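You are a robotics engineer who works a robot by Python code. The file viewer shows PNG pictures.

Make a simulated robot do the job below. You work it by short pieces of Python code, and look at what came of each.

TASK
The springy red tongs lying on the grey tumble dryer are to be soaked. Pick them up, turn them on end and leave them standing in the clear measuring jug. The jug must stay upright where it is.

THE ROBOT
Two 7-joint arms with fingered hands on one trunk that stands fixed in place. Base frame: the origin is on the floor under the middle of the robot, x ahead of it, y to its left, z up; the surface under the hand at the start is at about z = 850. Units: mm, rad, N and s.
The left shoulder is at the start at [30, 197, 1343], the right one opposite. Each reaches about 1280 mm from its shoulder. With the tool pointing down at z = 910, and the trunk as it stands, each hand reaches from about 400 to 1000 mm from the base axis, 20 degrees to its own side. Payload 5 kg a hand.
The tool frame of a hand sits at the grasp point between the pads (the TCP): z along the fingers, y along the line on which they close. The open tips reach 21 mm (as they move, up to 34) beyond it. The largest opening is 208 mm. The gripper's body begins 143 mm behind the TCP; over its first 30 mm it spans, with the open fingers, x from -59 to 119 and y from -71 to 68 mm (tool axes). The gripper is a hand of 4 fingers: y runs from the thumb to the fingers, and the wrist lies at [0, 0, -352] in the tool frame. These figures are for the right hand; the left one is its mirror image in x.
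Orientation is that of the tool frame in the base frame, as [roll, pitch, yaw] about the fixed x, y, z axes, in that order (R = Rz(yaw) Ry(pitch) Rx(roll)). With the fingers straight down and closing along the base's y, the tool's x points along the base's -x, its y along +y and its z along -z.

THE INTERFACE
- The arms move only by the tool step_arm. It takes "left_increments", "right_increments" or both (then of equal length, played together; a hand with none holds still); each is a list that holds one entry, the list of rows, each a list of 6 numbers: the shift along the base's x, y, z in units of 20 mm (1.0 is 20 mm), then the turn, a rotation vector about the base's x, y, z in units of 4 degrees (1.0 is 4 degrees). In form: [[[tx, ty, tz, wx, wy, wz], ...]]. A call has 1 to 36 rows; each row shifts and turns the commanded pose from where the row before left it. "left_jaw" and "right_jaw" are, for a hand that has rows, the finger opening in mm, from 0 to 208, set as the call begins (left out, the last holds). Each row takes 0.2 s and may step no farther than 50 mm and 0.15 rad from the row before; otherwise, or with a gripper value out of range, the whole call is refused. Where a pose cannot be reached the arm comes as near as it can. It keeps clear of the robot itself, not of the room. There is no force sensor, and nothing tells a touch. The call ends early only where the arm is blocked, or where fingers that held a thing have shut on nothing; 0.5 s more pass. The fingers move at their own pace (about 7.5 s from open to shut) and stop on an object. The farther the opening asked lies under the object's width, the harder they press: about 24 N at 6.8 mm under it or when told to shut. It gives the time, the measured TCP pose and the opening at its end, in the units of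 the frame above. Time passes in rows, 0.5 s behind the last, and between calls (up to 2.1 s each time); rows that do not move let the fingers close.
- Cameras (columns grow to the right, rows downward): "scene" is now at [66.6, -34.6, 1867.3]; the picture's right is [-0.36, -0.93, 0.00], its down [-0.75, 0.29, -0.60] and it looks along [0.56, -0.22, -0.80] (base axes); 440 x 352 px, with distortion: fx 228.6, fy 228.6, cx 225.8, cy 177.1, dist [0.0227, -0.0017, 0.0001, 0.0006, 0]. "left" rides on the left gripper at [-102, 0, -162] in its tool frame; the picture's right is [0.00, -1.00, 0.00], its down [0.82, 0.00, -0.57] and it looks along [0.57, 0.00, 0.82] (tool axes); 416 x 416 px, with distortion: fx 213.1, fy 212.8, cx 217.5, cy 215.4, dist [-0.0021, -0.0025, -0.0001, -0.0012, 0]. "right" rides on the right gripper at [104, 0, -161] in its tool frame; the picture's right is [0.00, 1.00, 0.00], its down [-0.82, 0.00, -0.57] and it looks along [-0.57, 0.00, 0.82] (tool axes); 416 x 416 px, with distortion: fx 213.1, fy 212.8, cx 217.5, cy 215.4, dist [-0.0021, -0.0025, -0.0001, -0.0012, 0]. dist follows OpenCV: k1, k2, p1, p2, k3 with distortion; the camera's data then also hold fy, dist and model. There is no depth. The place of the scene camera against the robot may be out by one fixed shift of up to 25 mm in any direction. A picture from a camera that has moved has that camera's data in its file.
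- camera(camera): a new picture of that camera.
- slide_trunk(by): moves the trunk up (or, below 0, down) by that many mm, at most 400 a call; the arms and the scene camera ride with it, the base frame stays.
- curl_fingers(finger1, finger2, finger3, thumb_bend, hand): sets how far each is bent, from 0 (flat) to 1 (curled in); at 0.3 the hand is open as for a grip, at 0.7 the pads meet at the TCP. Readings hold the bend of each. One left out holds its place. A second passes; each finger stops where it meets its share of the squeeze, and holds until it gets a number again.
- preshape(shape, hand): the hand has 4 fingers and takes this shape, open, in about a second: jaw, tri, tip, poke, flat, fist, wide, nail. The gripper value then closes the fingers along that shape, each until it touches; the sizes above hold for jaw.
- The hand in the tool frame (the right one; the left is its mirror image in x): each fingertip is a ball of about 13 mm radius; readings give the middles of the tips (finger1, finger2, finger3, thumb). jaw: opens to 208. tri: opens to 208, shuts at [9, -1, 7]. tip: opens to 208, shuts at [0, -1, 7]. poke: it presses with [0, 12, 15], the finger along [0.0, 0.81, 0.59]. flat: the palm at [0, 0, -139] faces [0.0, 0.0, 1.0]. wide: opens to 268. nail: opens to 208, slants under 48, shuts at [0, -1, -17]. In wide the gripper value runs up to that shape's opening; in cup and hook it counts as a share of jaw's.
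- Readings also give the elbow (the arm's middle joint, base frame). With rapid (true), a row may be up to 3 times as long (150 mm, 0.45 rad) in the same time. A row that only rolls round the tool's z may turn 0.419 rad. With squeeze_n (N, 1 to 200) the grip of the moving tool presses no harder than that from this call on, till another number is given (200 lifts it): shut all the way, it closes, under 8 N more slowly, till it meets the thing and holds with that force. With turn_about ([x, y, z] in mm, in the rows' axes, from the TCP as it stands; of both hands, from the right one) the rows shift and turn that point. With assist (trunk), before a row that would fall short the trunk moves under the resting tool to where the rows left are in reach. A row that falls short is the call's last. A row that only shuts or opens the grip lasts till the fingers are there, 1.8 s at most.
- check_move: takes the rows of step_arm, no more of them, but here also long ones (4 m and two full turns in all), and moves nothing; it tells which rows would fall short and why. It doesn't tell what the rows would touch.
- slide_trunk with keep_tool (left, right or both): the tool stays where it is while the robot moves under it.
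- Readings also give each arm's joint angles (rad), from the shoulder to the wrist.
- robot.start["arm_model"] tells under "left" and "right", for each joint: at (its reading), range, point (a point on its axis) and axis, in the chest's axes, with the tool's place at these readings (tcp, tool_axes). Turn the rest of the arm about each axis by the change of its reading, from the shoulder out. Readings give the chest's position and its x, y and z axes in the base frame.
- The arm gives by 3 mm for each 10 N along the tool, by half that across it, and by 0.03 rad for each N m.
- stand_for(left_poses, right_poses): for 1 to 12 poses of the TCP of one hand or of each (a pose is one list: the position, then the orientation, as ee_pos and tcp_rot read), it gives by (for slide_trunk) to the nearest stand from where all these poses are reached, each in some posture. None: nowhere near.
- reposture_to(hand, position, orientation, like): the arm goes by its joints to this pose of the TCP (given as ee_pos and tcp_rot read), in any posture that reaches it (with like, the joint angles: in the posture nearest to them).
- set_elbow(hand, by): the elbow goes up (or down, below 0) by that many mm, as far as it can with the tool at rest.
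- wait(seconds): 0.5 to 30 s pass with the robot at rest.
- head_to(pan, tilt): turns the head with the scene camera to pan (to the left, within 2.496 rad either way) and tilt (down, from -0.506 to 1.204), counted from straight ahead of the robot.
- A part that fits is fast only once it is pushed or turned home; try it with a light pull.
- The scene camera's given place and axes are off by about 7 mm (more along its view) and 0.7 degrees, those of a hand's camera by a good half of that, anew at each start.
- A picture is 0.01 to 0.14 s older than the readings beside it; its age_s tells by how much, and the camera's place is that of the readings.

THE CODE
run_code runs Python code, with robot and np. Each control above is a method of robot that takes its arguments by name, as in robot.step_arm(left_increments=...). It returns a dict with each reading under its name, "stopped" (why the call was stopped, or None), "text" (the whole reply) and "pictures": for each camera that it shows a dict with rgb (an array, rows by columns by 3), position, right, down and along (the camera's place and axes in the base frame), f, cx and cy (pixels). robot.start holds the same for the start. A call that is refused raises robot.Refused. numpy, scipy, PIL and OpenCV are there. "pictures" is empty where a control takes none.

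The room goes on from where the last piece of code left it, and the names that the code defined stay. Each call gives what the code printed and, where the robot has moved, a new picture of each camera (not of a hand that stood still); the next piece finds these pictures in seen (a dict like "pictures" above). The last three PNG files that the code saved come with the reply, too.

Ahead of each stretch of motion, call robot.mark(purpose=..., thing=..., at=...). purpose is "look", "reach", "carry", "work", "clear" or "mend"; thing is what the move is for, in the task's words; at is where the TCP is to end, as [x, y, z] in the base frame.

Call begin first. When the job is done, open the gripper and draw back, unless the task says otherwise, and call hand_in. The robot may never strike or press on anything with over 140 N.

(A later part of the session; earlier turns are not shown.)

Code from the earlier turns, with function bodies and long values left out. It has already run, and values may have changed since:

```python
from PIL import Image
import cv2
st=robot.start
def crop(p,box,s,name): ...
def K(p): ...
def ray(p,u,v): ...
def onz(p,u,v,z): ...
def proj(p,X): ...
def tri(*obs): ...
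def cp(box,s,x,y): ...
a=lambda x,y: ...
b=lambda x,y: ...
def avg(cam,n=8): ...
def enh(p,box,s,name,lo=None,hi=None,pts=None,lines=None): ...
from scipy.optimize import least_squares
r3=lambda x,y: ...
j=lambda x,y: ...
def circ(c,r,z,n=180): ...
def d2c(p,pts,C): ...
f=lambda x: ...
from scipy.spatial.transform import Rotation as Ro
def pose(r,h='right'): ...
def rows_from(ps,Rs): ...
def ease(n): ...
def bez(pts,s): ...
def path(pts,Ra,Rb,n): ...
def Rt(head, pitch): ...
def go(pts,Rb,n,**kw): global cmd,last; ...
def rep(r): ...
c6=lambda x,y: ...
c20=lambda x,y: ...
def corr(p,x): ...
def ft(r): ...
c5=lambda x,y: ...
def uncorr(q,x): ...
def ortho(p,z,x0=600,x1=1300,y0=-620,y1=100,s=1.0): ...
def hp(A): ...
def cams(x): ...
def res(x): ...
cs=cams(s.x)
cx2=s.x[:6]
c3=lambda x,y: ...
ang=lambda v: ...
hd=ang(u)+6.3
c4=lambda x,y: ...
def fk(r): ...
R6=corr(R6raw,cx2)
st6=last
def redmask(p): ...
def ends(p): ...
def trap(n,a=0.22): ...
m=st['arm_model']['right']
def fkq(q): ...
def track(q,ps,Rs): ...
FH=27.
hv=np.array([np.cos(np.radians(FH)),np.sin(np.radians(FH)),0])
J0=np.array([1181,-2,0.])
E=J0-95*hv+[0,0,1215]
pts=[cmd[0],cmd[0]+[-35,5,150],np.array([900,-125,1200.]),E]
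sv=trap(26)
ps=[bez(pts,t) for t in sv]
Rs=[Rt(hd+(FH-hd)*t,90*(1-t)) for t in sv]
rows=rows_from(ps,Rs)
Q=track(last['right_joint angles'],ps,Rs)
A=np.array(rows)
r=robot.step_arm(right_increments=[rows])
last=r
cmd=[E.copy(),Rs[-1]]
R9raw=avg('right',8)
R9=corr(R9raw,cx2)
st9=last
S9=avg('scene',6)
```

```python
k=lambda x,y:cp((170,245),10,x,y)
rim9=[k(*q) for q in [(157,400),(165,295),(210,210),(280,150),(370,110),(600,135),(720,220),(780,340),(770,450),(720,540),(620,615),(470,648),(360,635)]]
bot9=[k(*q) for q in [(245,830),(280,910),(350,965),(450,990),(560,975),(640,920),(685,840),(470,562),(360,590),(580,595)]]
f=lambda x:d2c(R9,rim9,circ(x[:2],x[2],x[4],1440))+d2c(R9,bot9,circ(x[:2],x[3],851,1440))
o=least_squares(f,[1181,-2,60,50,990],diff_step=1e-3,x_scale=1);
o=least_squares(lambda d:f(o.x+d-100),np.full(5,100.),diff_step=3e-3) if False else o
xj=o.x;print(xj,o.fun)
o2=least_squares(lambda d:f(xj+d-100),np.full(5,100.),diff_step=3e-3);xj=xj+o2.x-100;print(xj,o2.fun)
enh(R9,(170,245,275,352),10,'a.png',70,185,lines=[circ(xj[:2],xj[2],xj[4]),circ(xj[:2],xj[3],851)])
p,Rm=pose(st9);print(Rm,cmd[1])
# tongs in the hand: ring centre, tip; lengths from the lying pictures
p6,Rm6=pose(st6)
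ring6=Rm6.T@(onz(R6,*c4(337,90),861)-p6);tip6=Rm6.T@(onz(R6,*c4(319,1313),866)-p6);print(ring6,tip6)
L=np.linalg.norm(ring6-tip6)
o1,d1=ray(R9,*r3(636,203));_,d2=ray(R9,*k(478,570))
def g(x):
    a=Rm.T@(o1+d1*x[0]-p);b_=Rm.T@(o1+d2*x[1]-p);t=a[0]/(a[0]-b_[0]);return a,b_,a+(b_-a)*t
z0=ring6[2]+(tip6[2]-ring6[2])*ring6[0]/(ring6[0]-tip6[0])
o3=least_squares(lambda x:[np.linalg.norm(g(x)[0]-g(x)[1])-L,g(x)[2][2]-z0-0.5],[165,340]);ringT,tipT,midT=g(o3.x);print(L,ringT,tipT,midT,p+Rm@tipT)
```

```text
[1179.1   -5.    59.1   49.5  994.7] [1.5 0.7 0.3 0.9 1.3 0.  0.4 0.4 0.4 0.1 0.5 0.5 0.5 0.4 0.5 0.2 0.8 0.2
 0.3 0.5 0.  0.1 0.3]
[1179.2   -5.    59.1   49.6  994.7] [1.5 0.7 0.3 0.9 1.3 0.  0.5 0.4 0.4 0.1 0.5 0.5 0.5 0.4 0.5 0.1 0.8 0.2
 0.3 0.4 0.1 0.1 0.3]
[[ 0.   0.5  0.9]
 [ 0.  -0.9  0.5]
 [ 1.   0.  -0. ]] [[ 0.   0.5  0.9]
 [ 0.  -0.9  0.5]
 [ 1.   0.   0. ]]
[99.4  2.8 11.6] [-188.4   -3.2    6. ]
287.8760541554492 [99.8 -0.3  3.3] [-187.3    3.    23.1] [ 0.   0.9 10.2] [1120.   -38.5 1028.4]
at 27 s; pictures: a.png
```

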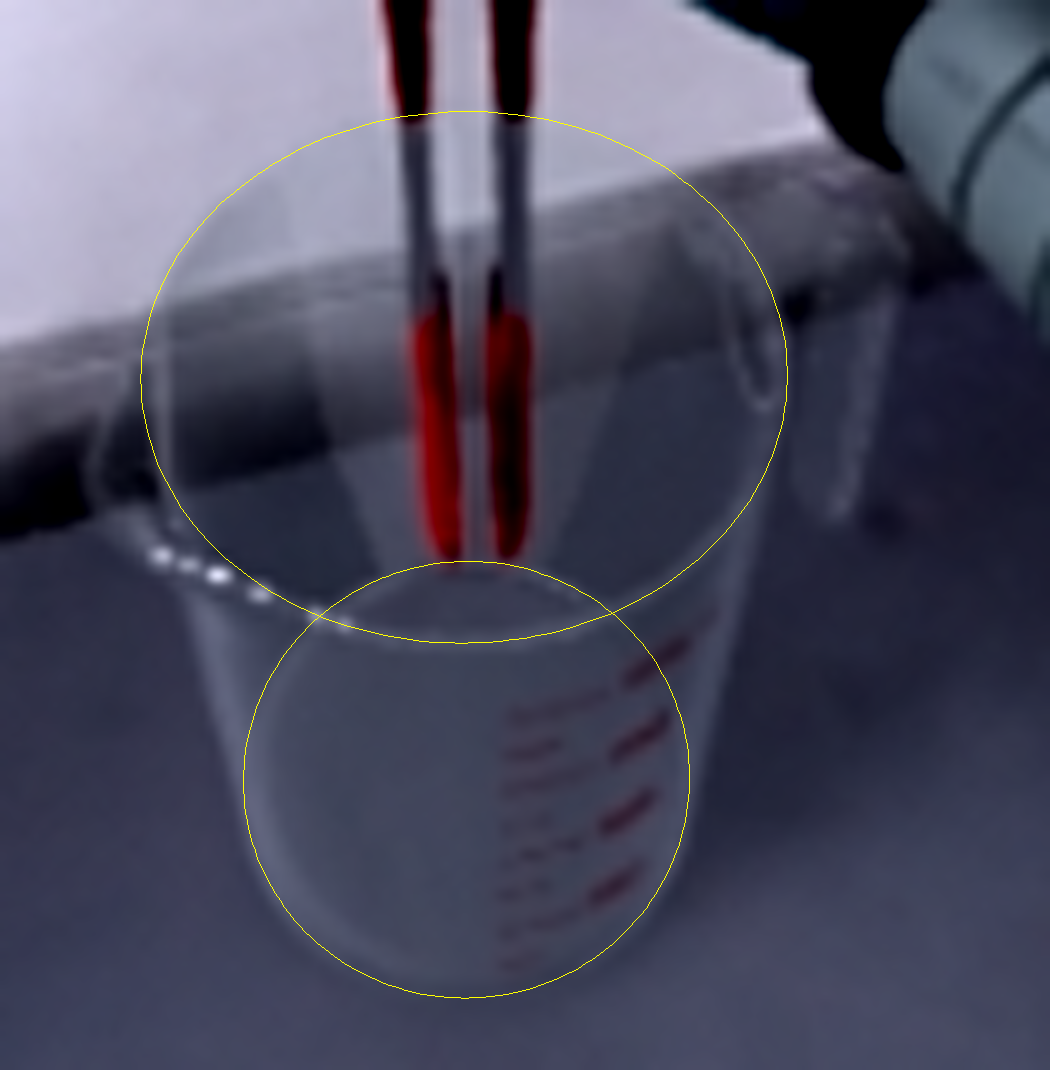

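```python
JC=np.array([xj[0],xj[1],0.]);yv=Rt(FH,0)[:,1]
off=pose(st9)[0]-cmd[0];print(off)
off=np.array([1.,-0.7,0.6])
tipT=np.array([-186.,3,23])
T0=cmd[0]+cmd[1]@tipT
Jc=JC-off-2*yv
ctrl=[T0,Jc+[0,0,1036],Jc+[0,0,1010],Jc-3*hv+[0,0,884]]
sv=ease(18);Rs=[Rt(FH,17*t) for t in sv];ps=[bez(ctrl,t)-Rm@tipT for t,Rm in zip(sv,Rs)]
rows=rows_from(ps,Rs)
def elbow(q):
    q=np.array(q)-np.array(m['at']);p=np.array(m['point'][3],float)
    for i in range(2,-1,-1):
        Rj=Ro.from_rotvec(np.array(m['axis'][i])*q[i]).as_matrix();pt=np.array(m['point'][i]);p=pt+Rj@(p-pt)
    return np.array(st['chest position'])+np.array(st['chest axes']).T@p
Q=track(last['right_joint angles'],ps,Rs)
for p,Rm,q in list(zip(ps,Rs,Q))[::2]:
    t=p+Rm@tipT;print(p,'tip',round((t-JC)@hv),round(t[2]),'elbow',elbow(q),np.round(q,2).tolist())
t=robot.check_move(right_increments=[rows])['text'];print(t)
if t.startswith('every row') and min(elbow(q)[2] for q in Q)>1040:
    robot.mark(purpose="carry",thing="red tongs",at=[float(v) for v in ps[-1]-[0,0,22]])
    r=robot.step_arm(right_increments=[rows]);last=r;rep(r);cmd=[ps[-1].copy(),Rs[-1]]
    R10raw=avg('right',8);R10=corr(R10raw,cx2);st10=last;S10=avg('scene',6)
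    enh(R10,(110,160,330,370),6,'a.png',40,200,lines=[circ(xj[:2],xj[2],xj[4]),circ(xj[:2],xj[3],851)])
    enh(S10,(115,80,205,170),10,'b.png',0,220)
```

```text
[ 1.7 -1.2  0.8]
[1096.4  -45.1 1215. ] tip -69 1029 elbow [ 401.8 -426.1 1142.1] [0.75, 1.81, 1.63, 1.41, 0.47, -0.27, -1.01]
[1103.9  -40.8 1215.8] tip -62 1030 elbow [ 408.7 -422.  1150.5] [0.72, 1.79, 1.62, 1.38, 0.48, -0.27, -1.01]
[1122.2  -30.4 1216.5] tip -46 1030 elbow [ 425.  -411.3 1172.4] [0.67, 1.75, 1.6, 1.31, 0.52, -0.26, -1.0]
[1144.2  -18.  1213.5] tip -28 1026 elbow [ 443.9 -396.5 1202. ] [0.61, 1.7, 1.55, 1.22, 0.59, -0.25, -1.0]
[1164.1   -6.8 1202.6] tip -14 1015 elbow [ 460.6 -379.6 1232.3] [0.54, 1.65, 1.47, 1.13, 0.69, -0.23, -1.0]
[1179.4    1.6 1180.9] tip -6 994 elbow [ 473.3 -361.6 1257.2] [0.48, 1.6, 1.37, 1.03, 0.8, -0.2, -1.01]
[1189.9    7.2 1149. ] tip -3 962 elbow [ 482.8 -342.5 1274. ] [0.43, 1.57, 1.24, 0.95, 0.93, -0.15, -1.03]
[1196.7   10.7 1112.1] tip -3 926 elbow [ 490.5 -321.9 1285.5] [0.37, 1.55, 1.1, 0.87, 1.07, -0.09, -1.04]
[1200.7   12.7 1080.9] tip -3 896 elbow [ 497.  -300.5 1296.8] [0.31, 1.53, 0.92, 0.8, 1.2, -0.02, -1.02]
[1202.1   13.5 1068. ] tip -4 883 elbow [ 499.9 -289.2 1302.2] [0.28, 1.52, 0.82, 0.77, 1.25, 0.02, -0.98]
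every row is in reach
right fingertips at the last pose, as now bent (base frame): [[1226.0, 6.0, 1101.0], [1216.0, 1.0, 1066.0], [1206.0, -5.0, 1031.0], [1197.0, 36.0, 1067.0]]
stopped None
time 31.3
right_ee_pos [1207.7, 12.8, 1070.5]
right_tcp_rot [3.129, -1.274, 0.481]
right_gripper_width 17.3
right_shape jaw
right_bend [0.69, 0.69, 0.68, 0.66]
right_fingertips [[37.0, 16.7, 6.3], [-0.1, 16.5, 6.3], [-37.0, 18.9, 6.8], [0.3, -21.3, 4.6]]
right_joint angles [0.278, 1.522, 0.838, 0.763, 1.164, 0.021, -0.915]
right_elbow [497.7, -287.4, 1301.7]
right joints allow a turn about the tool's z of [4.014, -4.538]
chest position [7.8, 0.6, 1340.1]
at 31 s; pictures: scene, right, a.png, b.png
```

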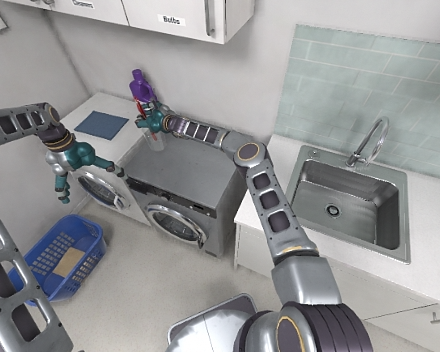

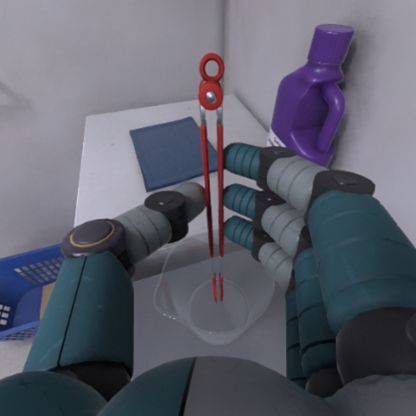

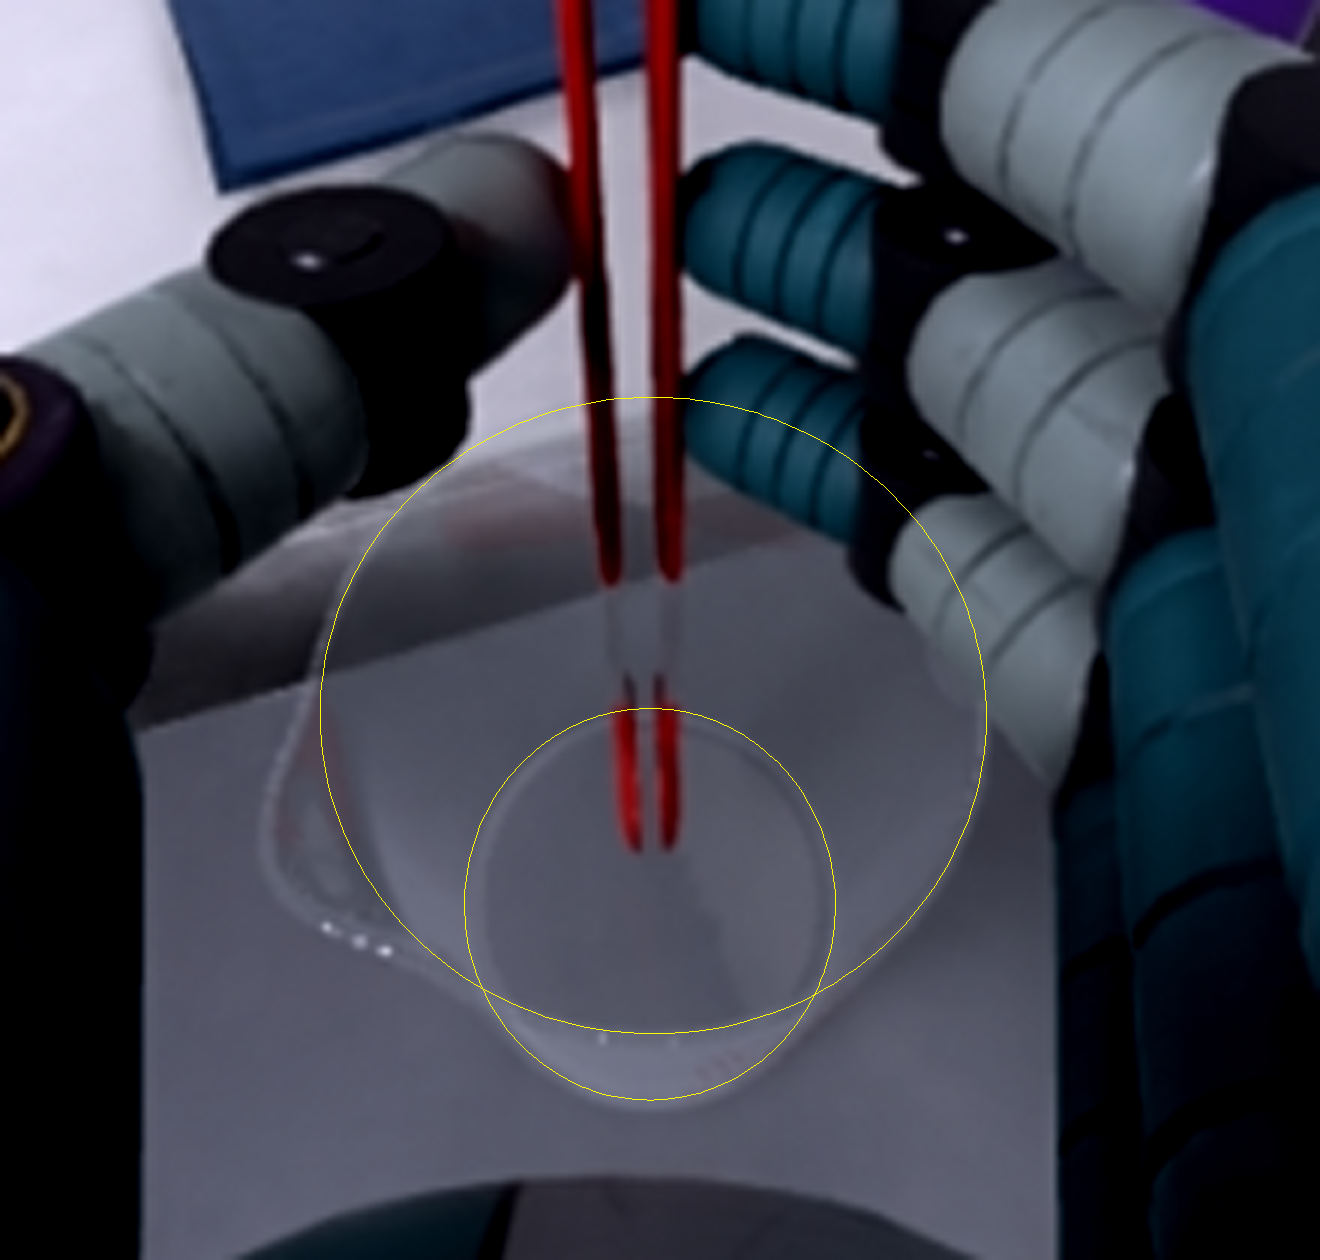

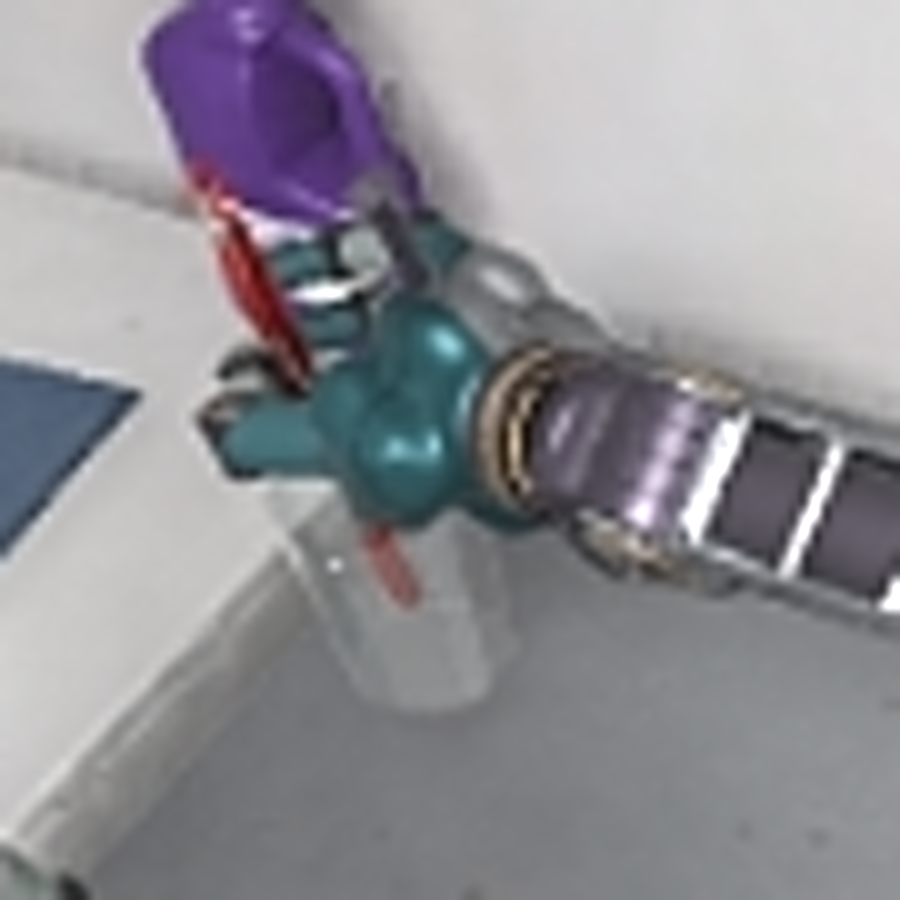

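```python
k10=lambda x,y:cp((110,160),6,x,y)
rim10=[k10(*q) for q in [(320,640),(350,565),(390,510),(975,770),(960,860),(900,945),(820,1000),(675,1042),(603,1039)]]
f=lambda x:d2c(R9,rim9[1:],circ(x[:2],x[2],x[3],1440))+d2c(R10,rim10,circ(x[:2],x[2],x[3],1440))
b0=np.array([1179,-5,59,995.]);o=least_squares(lambda d:f(b0+d-100),np.full(4,100.),diff_step=3e-3);print(b0+o.x-100,o.fun)
sp=tri((R9,*k(92,490)),(R10,*k10(266,860)));print('spout',sp)
hdv=(JC-sp[0])*[1,1,0];hdv/=np.linalg.norm(hdv);n_=np.cross(hdv,[0,0,1]);print(hdv*100)
for q in [(890,230),(850,185),(780,200),(840,520)]:
    o_,d_=ray(R9,*k(*q));X=o_+d_*((JC-o_)@n_)/(d_@n_);print(q,(X-JC)@hdv,X[2])
print(tri((R9,*k(835,520)),(cs[0],*cp((260,220),7,357,545))))
enh(R9,(225,245,275,305),16,'a.png',80,150,lines=[np.array([JC+hdv*59+[0,0,995],JC+hdv*95+[0,0,995],JC+hdv*95+[0,0,900]])])
```

```text
[1177.5   -5.    59.4  996.5] [1.4 0.3 0.4 1.  0.1 0.4 0.3 0.3 0.1 0.4 0.2 0.  0.2 0.3 0.2 1.3 0.9 0.9
 0.  0.3 0.4]
spout (array([1119.4,   34.1, 1000.7]), [0.5, 0.5])
[ 83.6 -54.8  -0. ]
(890, 230) 102.55756358646015 968.3078053051789
(850, 185) 89.41456221896765 989.1366097008563
(780, 200) 71.43564907546835 994.513788700079
(840, 520) 101.74952133082678 866.9118454119412
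(array([1251.2,  -60.4,  882.7]), [2.2, 2.2])
at 31 s; pictures: a.png
```

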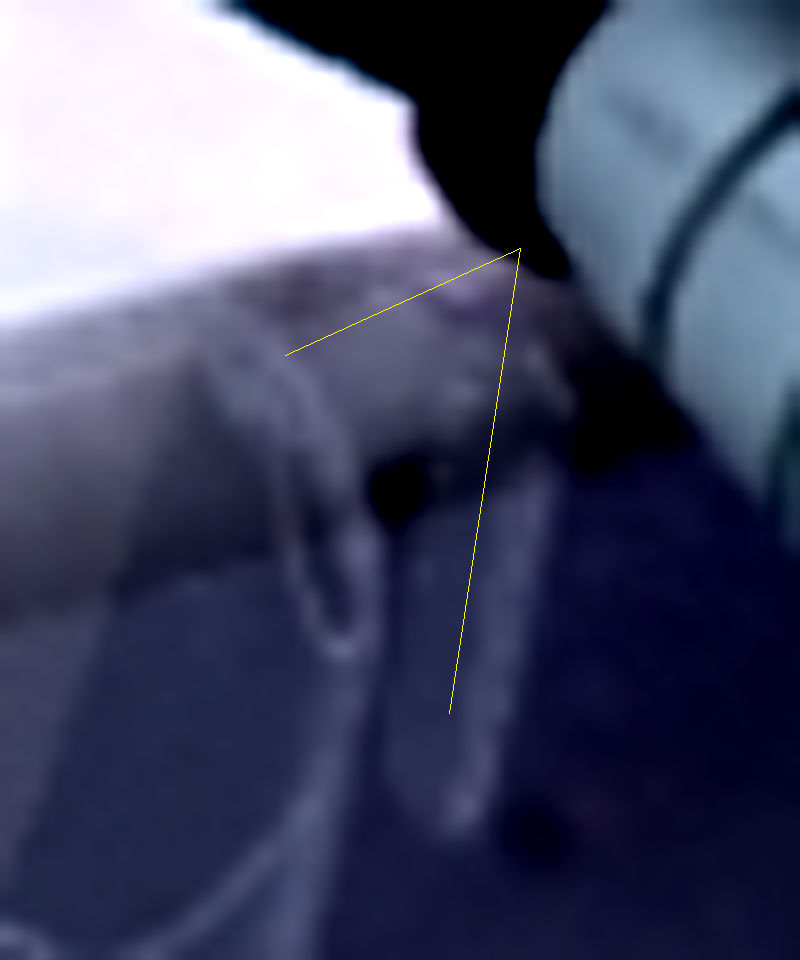

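```python
tgt=cmd[0]-4*hv-1*yv+[0,0,-20.]
robot.mark(purpose="carry",thing="red tongs",at=[float(v) for v in tgt])
r=go([tgt],cmd[1],5)
R11=corr(avg('right',6),cx2);st11=last;print(ends(R11))
rimC=circ([1177.5,-5],59.4,996.5);botC=circ([1177.5,-5],49.6,851)
enh(R11,(110,160,330,370),6,'a.png',40,200,lines=[rimC,botC])
```

```text
stopped None
time 32.7
right_ee_pos [1202.2, 11.1, 1047.9]
right_tcp_rot [-3.136, -1.277, 0.466]
right_gripper_width 17.1
right_shape jaw
right_bend [0.69, 0.69, 0.68, 0.66]
right_fingertips [[37.0, 16.7, 6.3], [-0.1, 16.5, 6.3], [-37.1, 17.3, 6.9], [0.3, -21.3, 4.6]]
right_joint angles [0.302, 1.564, 0.894, 0.759, 1.134, 0.017, -0.951]
right_elbow [496.6, -293.7, 1280.7]
right joints allow a turn about the tool's z of [4.189, -4.363]
chest position [7.8, 0.7, 1340.2]
(np.float64(52.2), np.float64(300.4))
at 33 s; pictures: scene, right, a.png
```

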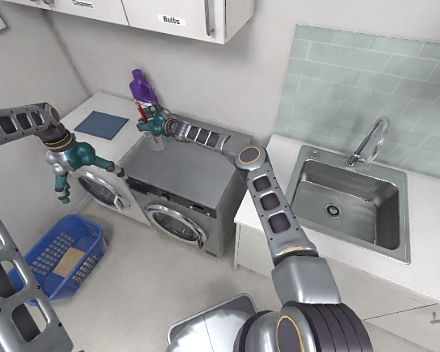

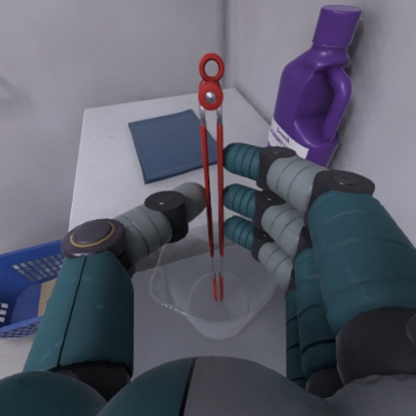

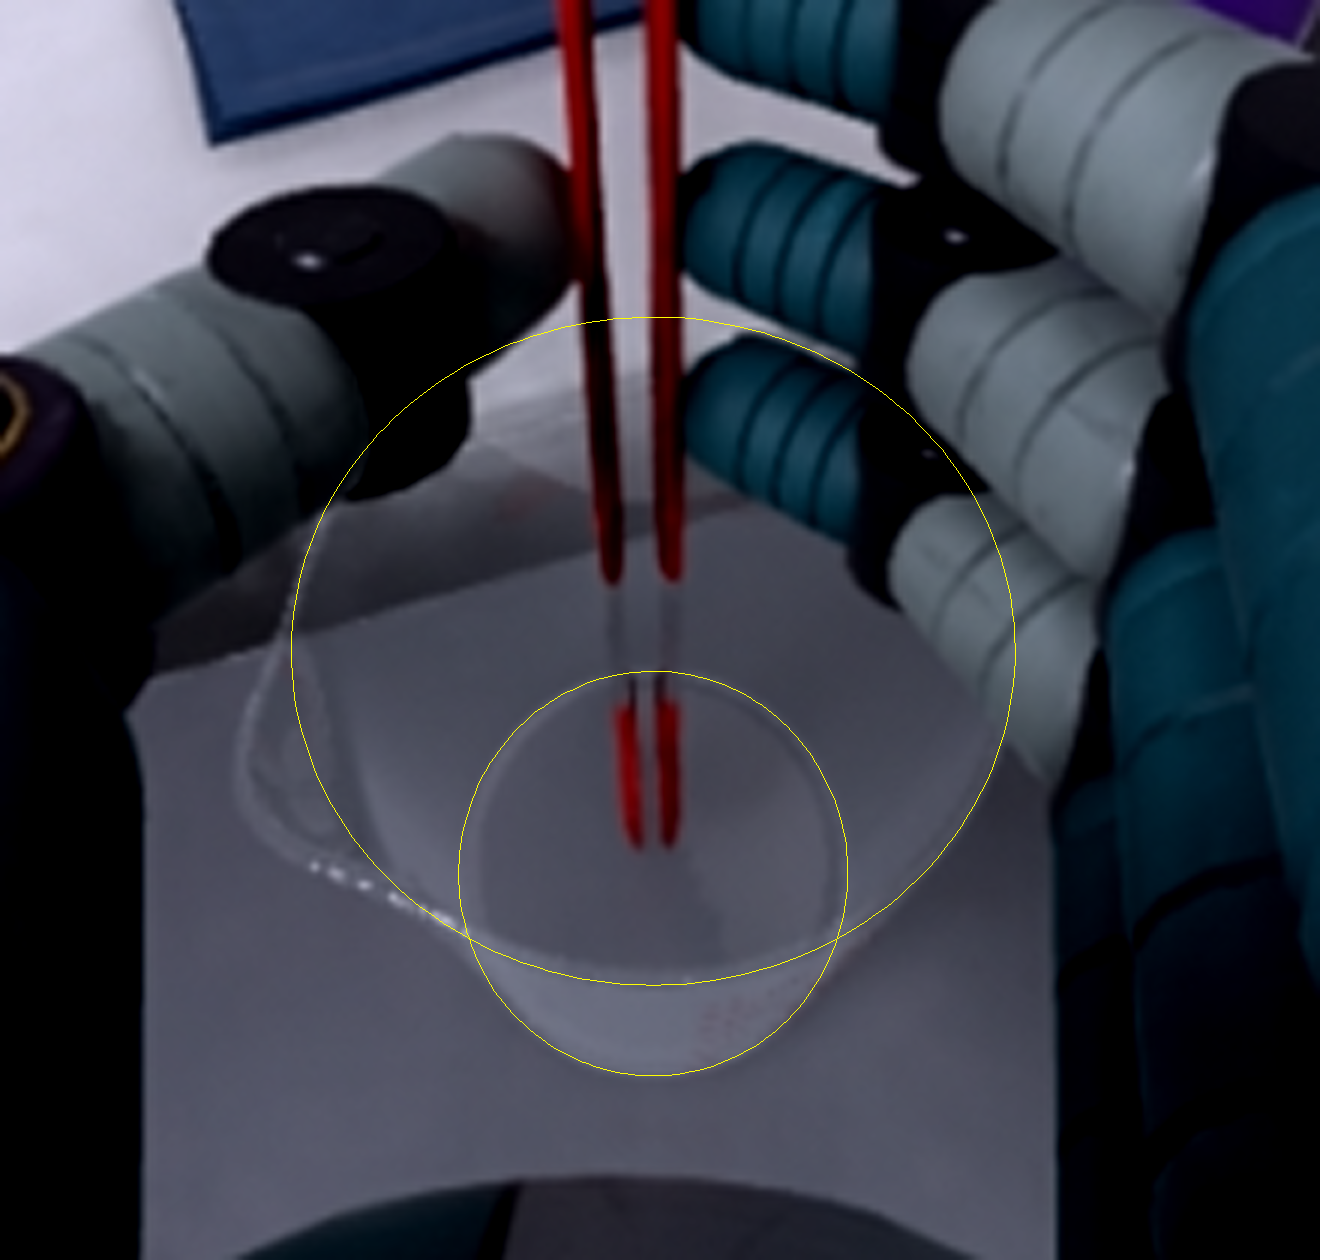

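```python
back=cmd[0]-150*hv+[0,0,85.]
robot.mark(purpose="clear",thing="red tongs",at=[float(v) for v in back])
r=robot.step_arm(right_increments=[[[0]*6]],right_jaw=66);last=r;rep(r)
R12=corr(avg('right',4),cx2)
enh(R12,(90,30,340,370),4,'a.png',20,210,lines=[rimC,botC])
```

```text
stopped None
time 34.5
right_ee_pos [1200.7, 12.5, 1047.8]
right_tcp_rot [-3.135, -1.275, 0.463]
right_gripper_width 66.0
right_shape jaw
right_bend [0.57, 0.57, 0.57, 0.57]
right_fingertips [[36.9, 46.3, 8.2], [-0.9, 46.4, 8.8], [-36.7, 45.7, 7.9], [0.2, -48.6, 5.7]]
right_joint angles [0.302, 1.566, 0.899, 0.761, 1.133, 0.014, -0.955]
right_elbow [496.6, -293.7, 1280.7]
right joints allow a turn about the tool's z of [4.189, -4.363]
chest position [7.6, 0.7, 1340.2]
at 34 s; pictures: scene, right, a.png
```

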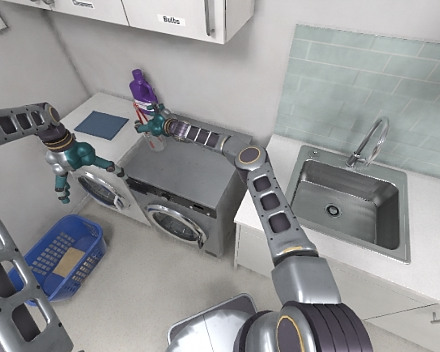

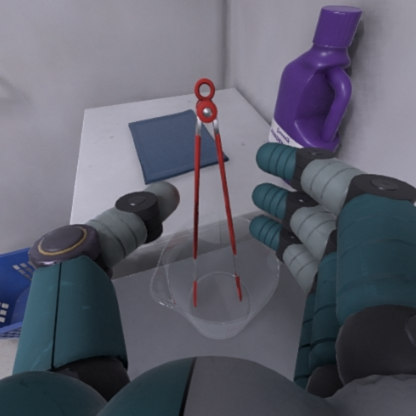

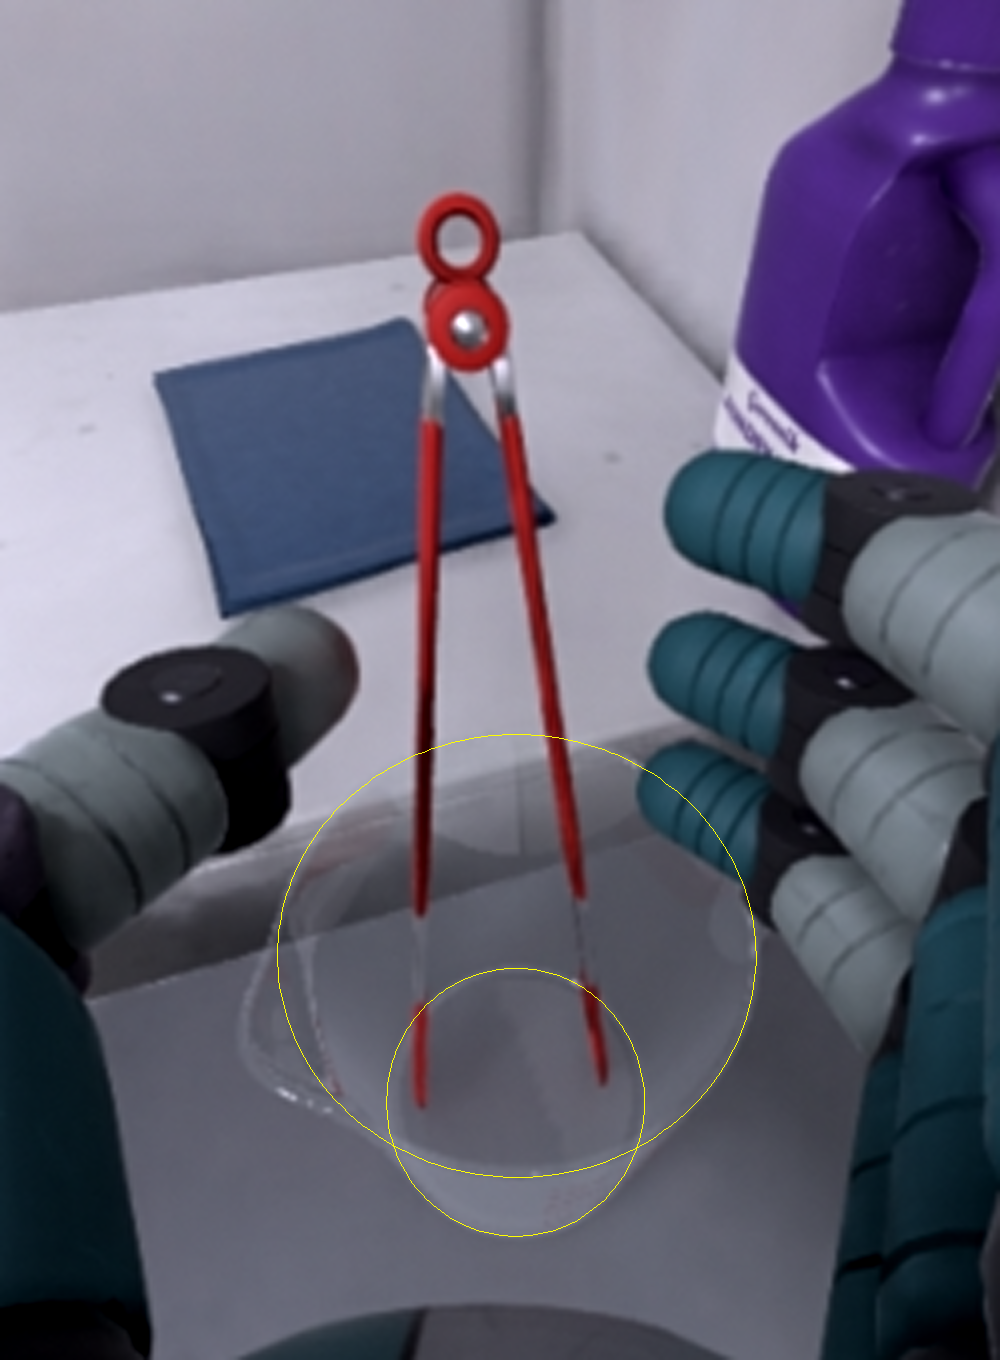

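```python
ptsb=[cmd[0]-40*hv+[0,0,50.],back]
t=robot.check_move(right_increments=[path([cmd[0]]+ptsb,cmd[1],cmd[1],11)])['text'];print(t)
if t.startswith('every row'):
    r=go(ptsb,cmd[1],11,right_jaw=130)
    R13=corr(avg('right',4),cx2);S13=avg('scene',6)
    enh(R13,(140,110,300,320),6,'a.png',20,210,lines=[rimC,botC])
    enh(S13,(115,80,205,170),10,'b.png',0,220,lines=[circ([1154.2,-8],58.8,988.3),circ([1154.2,-8],50.3,850)])
```

```text
every row is in reach
right fingertips at the last pose, as now bent (base frame): [[1102.0, -88.0, 1166.0], [1093.0, -93.0, 1130.0], [1083.0, -98.0, 1095.0], [1048.0, -9.0, 1131.0]]
stopped None
time 37.7
right_ee_pos [1064.2, -54.0, 1132.0]
right_tcp_rot [-3.135, -1.275, 0.462]
right_gripper_width 127.6
right_shape jaw
right_bend [0.45, 0.45, 0.45, 0.46]
right_fingertips [[36.7, 76.9, 8.6], [0.2, 77.8, 9.3], [-36.8, 76.8, 7.9], [0.4, -80.0, 5.5]]
right_joint angles [0.768, 1.607, 1.419, 1.485, 0.681, -0.452, -0.937]
right_elbow [403.4, -472.0, 1217.3]
right joints allow a turn about the tool's z of [4.538, -6.283]
chest position [6.9, -1.4, 1341.5]
at 38 s; pictures: scene, right, a.png, b.png
```

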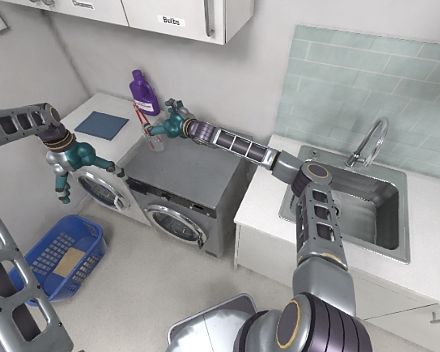

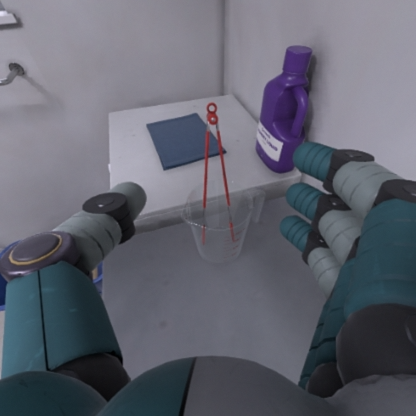

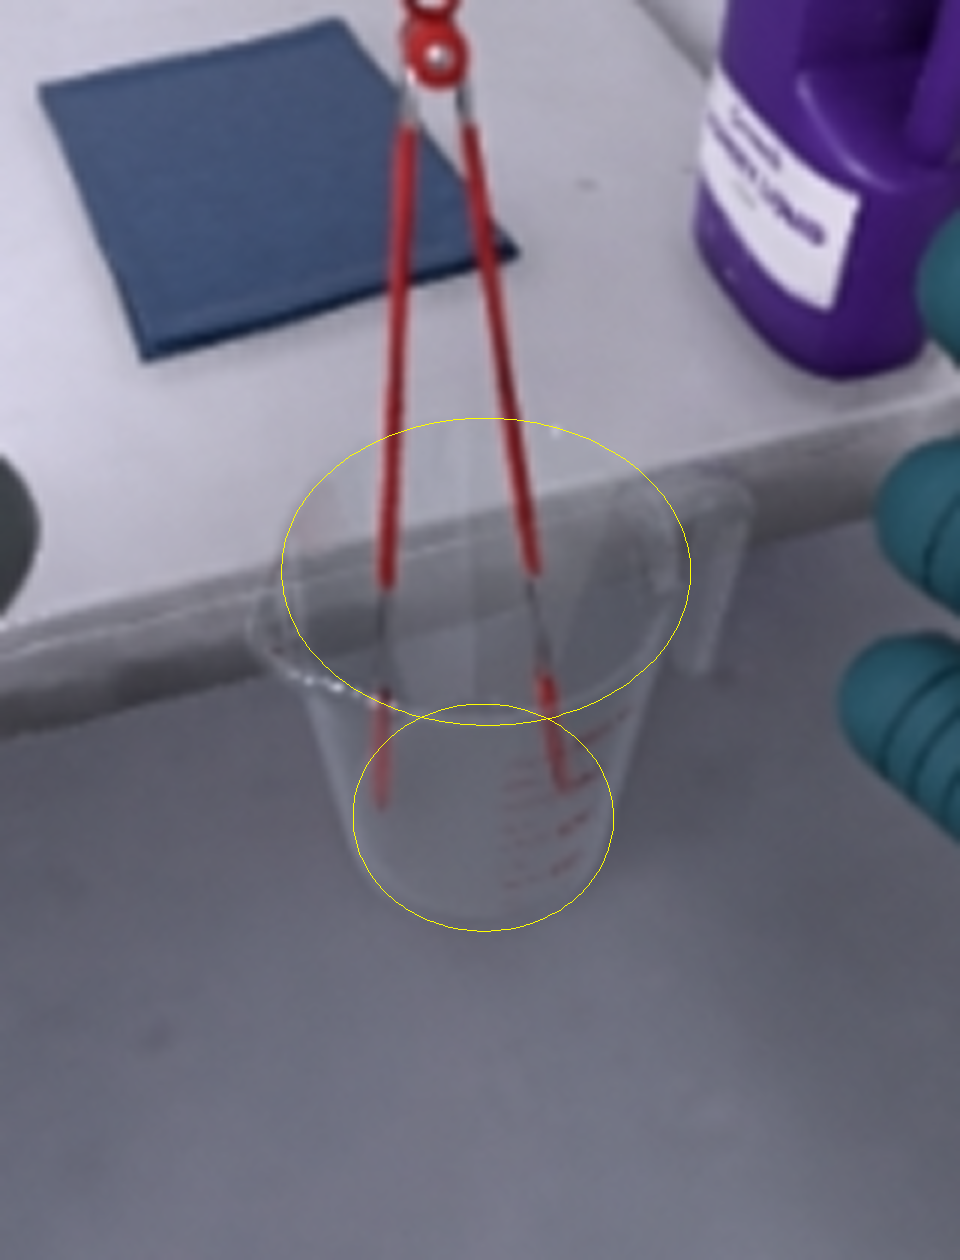

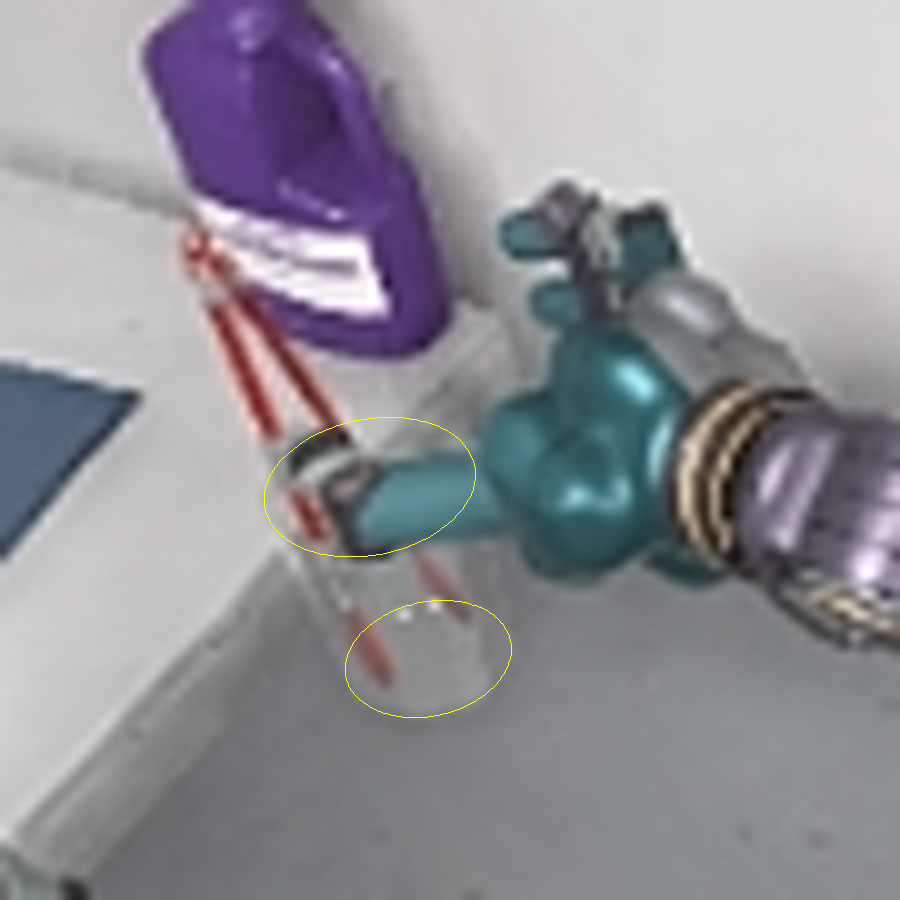

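```python
k12=lambda x,y:cp((90,30),4,x,y);k13=lambda x,y:cp((140,110),6,x,y)
cap=tri((R12,*k12(467,325)),(R13,*k13(437,54)));ta=tri((R12,*k12(421,1107)),(R13,*k13(382,808)));tb=tri((R12,*k12(603,1085)),(R13,*k13(563,792)))
print(cap,ta,tb);v=cap[0]+12*hv-(ta[0]+tb[0])/2;print('lean',np.degrees(np.arccos(v[2]/np.linalg.norm(v))))
robot.wait(seconds=1.5)
R14=avg('right',2);print(ends(R13),ends(R14),np.abs(redmask(R14)-redmask(R13))[95:255,190:245].max())
```

```text
(array([1257.8,   50.1, 1098.2]), [1.4, 1.4]) (array([1150.6,   20.9,  873.3]), [1.5, 1.5]) (array([1187.3,  -34.1,  872.3]), [1.3, 1.3])
lean 27.50449743467298
(np.float64(102.0), np.float64(241.6)) (np.float64(102.2), np.float64(238.2)) 30.375
at 39 s; pictures: scene
```

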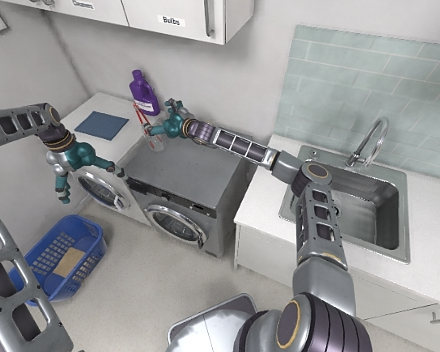

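```python
R14=corr(avg('right',8),cx2);S14=avg('scene',8)
enh(R13,(175,95,270,270),6,'a.png',20,210);enh(R14,(175,95,270,270),6,'b.png',20,210)
Image.fromarray(np.hstack([np.array(Image.open(n)) for n in('a.png','b.png')])).save('a.png')
enh(S14,(125,95,180,160),15,'b.png',20,210)
print(R13['position'],R14['position'])
for box in [(110,110,200,175),(250,50,310,140),(200,98,228,185),(195,215,245,262)]:
    f=lambda q:np.array(q['rgb'],np.float32).mean(2)[box[1]:box[3],box[0]:box[2]].copy()
    print(box,np.round(cv2.findTransformECC(f(R13),f(R14),np.eye(2,3,dtype=np.float32),cv2.MOTION_TRANSLATION)[1][:,2],2).tolist())
```

```text
[ 954.6 -115.1 1275.9] [ 954.6 -115.1 1275.9]
(110, 110, 200, 175) [0.4000000059604645, 0.03999999910593033]
(250, 50, 310, 140) [0.5099999904632568, 0.1599999964237213]
(200, 98, 228, 185) [0.6299999952316284, 0.09000000357627869]
(195, 215, 245, 262) [0.5400000214576721, 0.05999999865889549]
at 39 s; pictures: a.png, b.png
```

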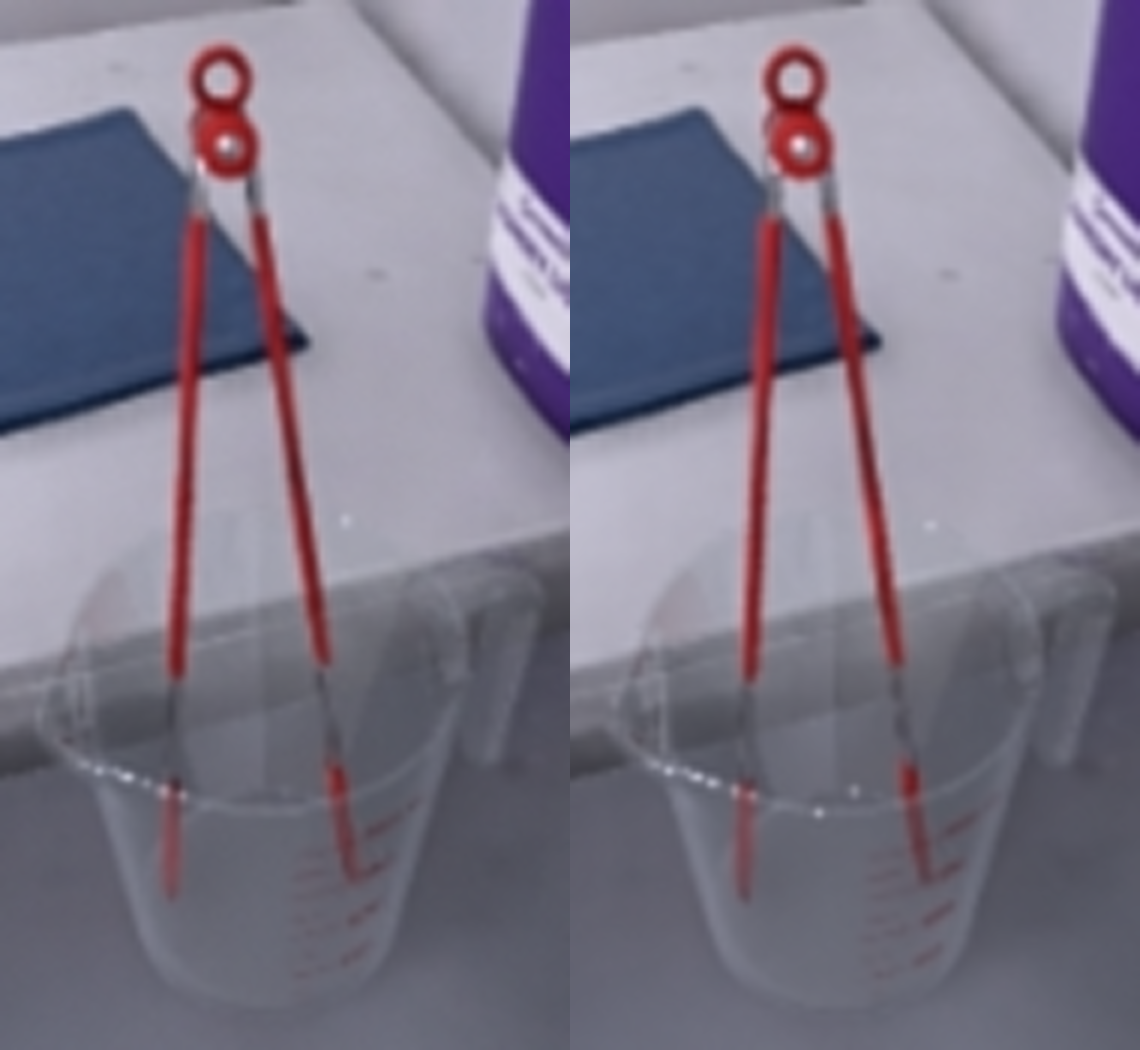

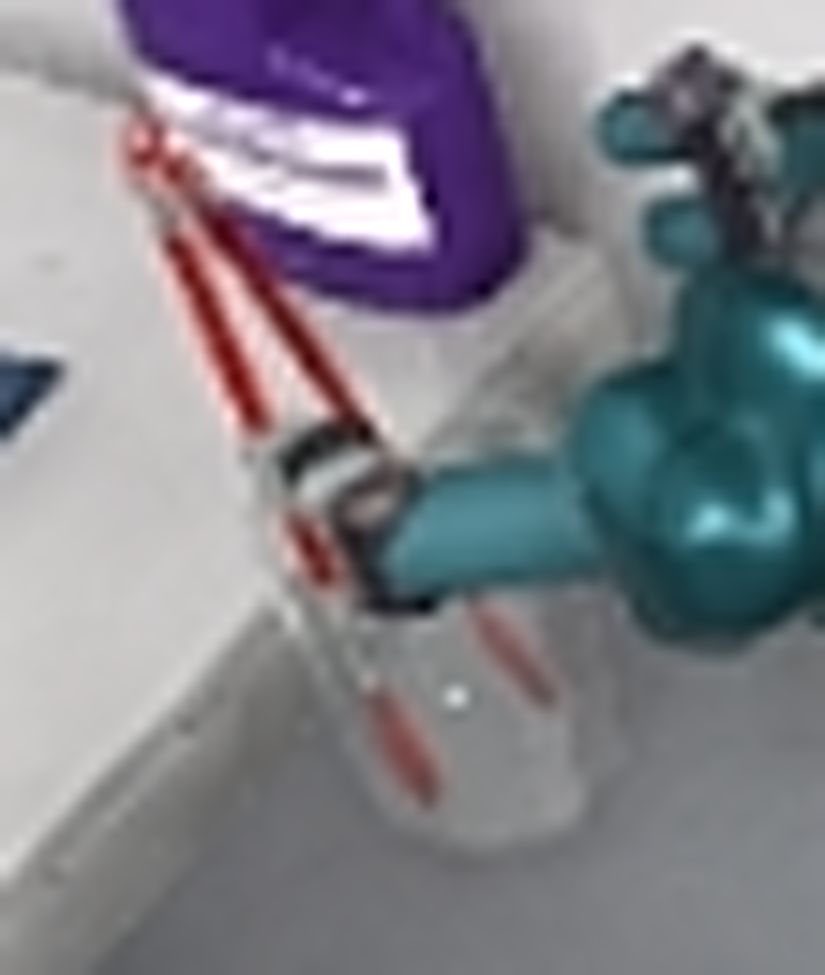

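```python
k14=lambda x,y:cp((175,95),6,x-570,y)
ta,tb=onz(R14,*k14(744,902),857),onz(R14,*k14(926,882),857);mid=(ta+tb)/2;print(ta,tb,np.linalg.norm(ta-tb),mid)
o_,d_=ray(R14,*k14(795,77))
for L in (279,283,287):
    b_=d_@(o_-mid);t=-b_+np.sqrt(b_**2-((o_-mid)@(o_-mid)-L*L));X=o_+d_*t;print(L,X,np.degrees(np.arccos((X-mid)[2]/L)))
```

```text
[1156.8   26.4  857. ] [1195.9  -30.8  857. ] 69.32051135552666 [1176.4   -2.2  857. ]
279 [1310.2   80.2 1087.5] 34.29121486383127
283 [1326.3   89.1 1079. ] 38.33858824856648
287 [1338.7   95.9 1072.4] 41.354888308339895
at 39 s; pictures: none, as the robot has not moved
```

Request:
hand_in()

```text
Handed in.
```

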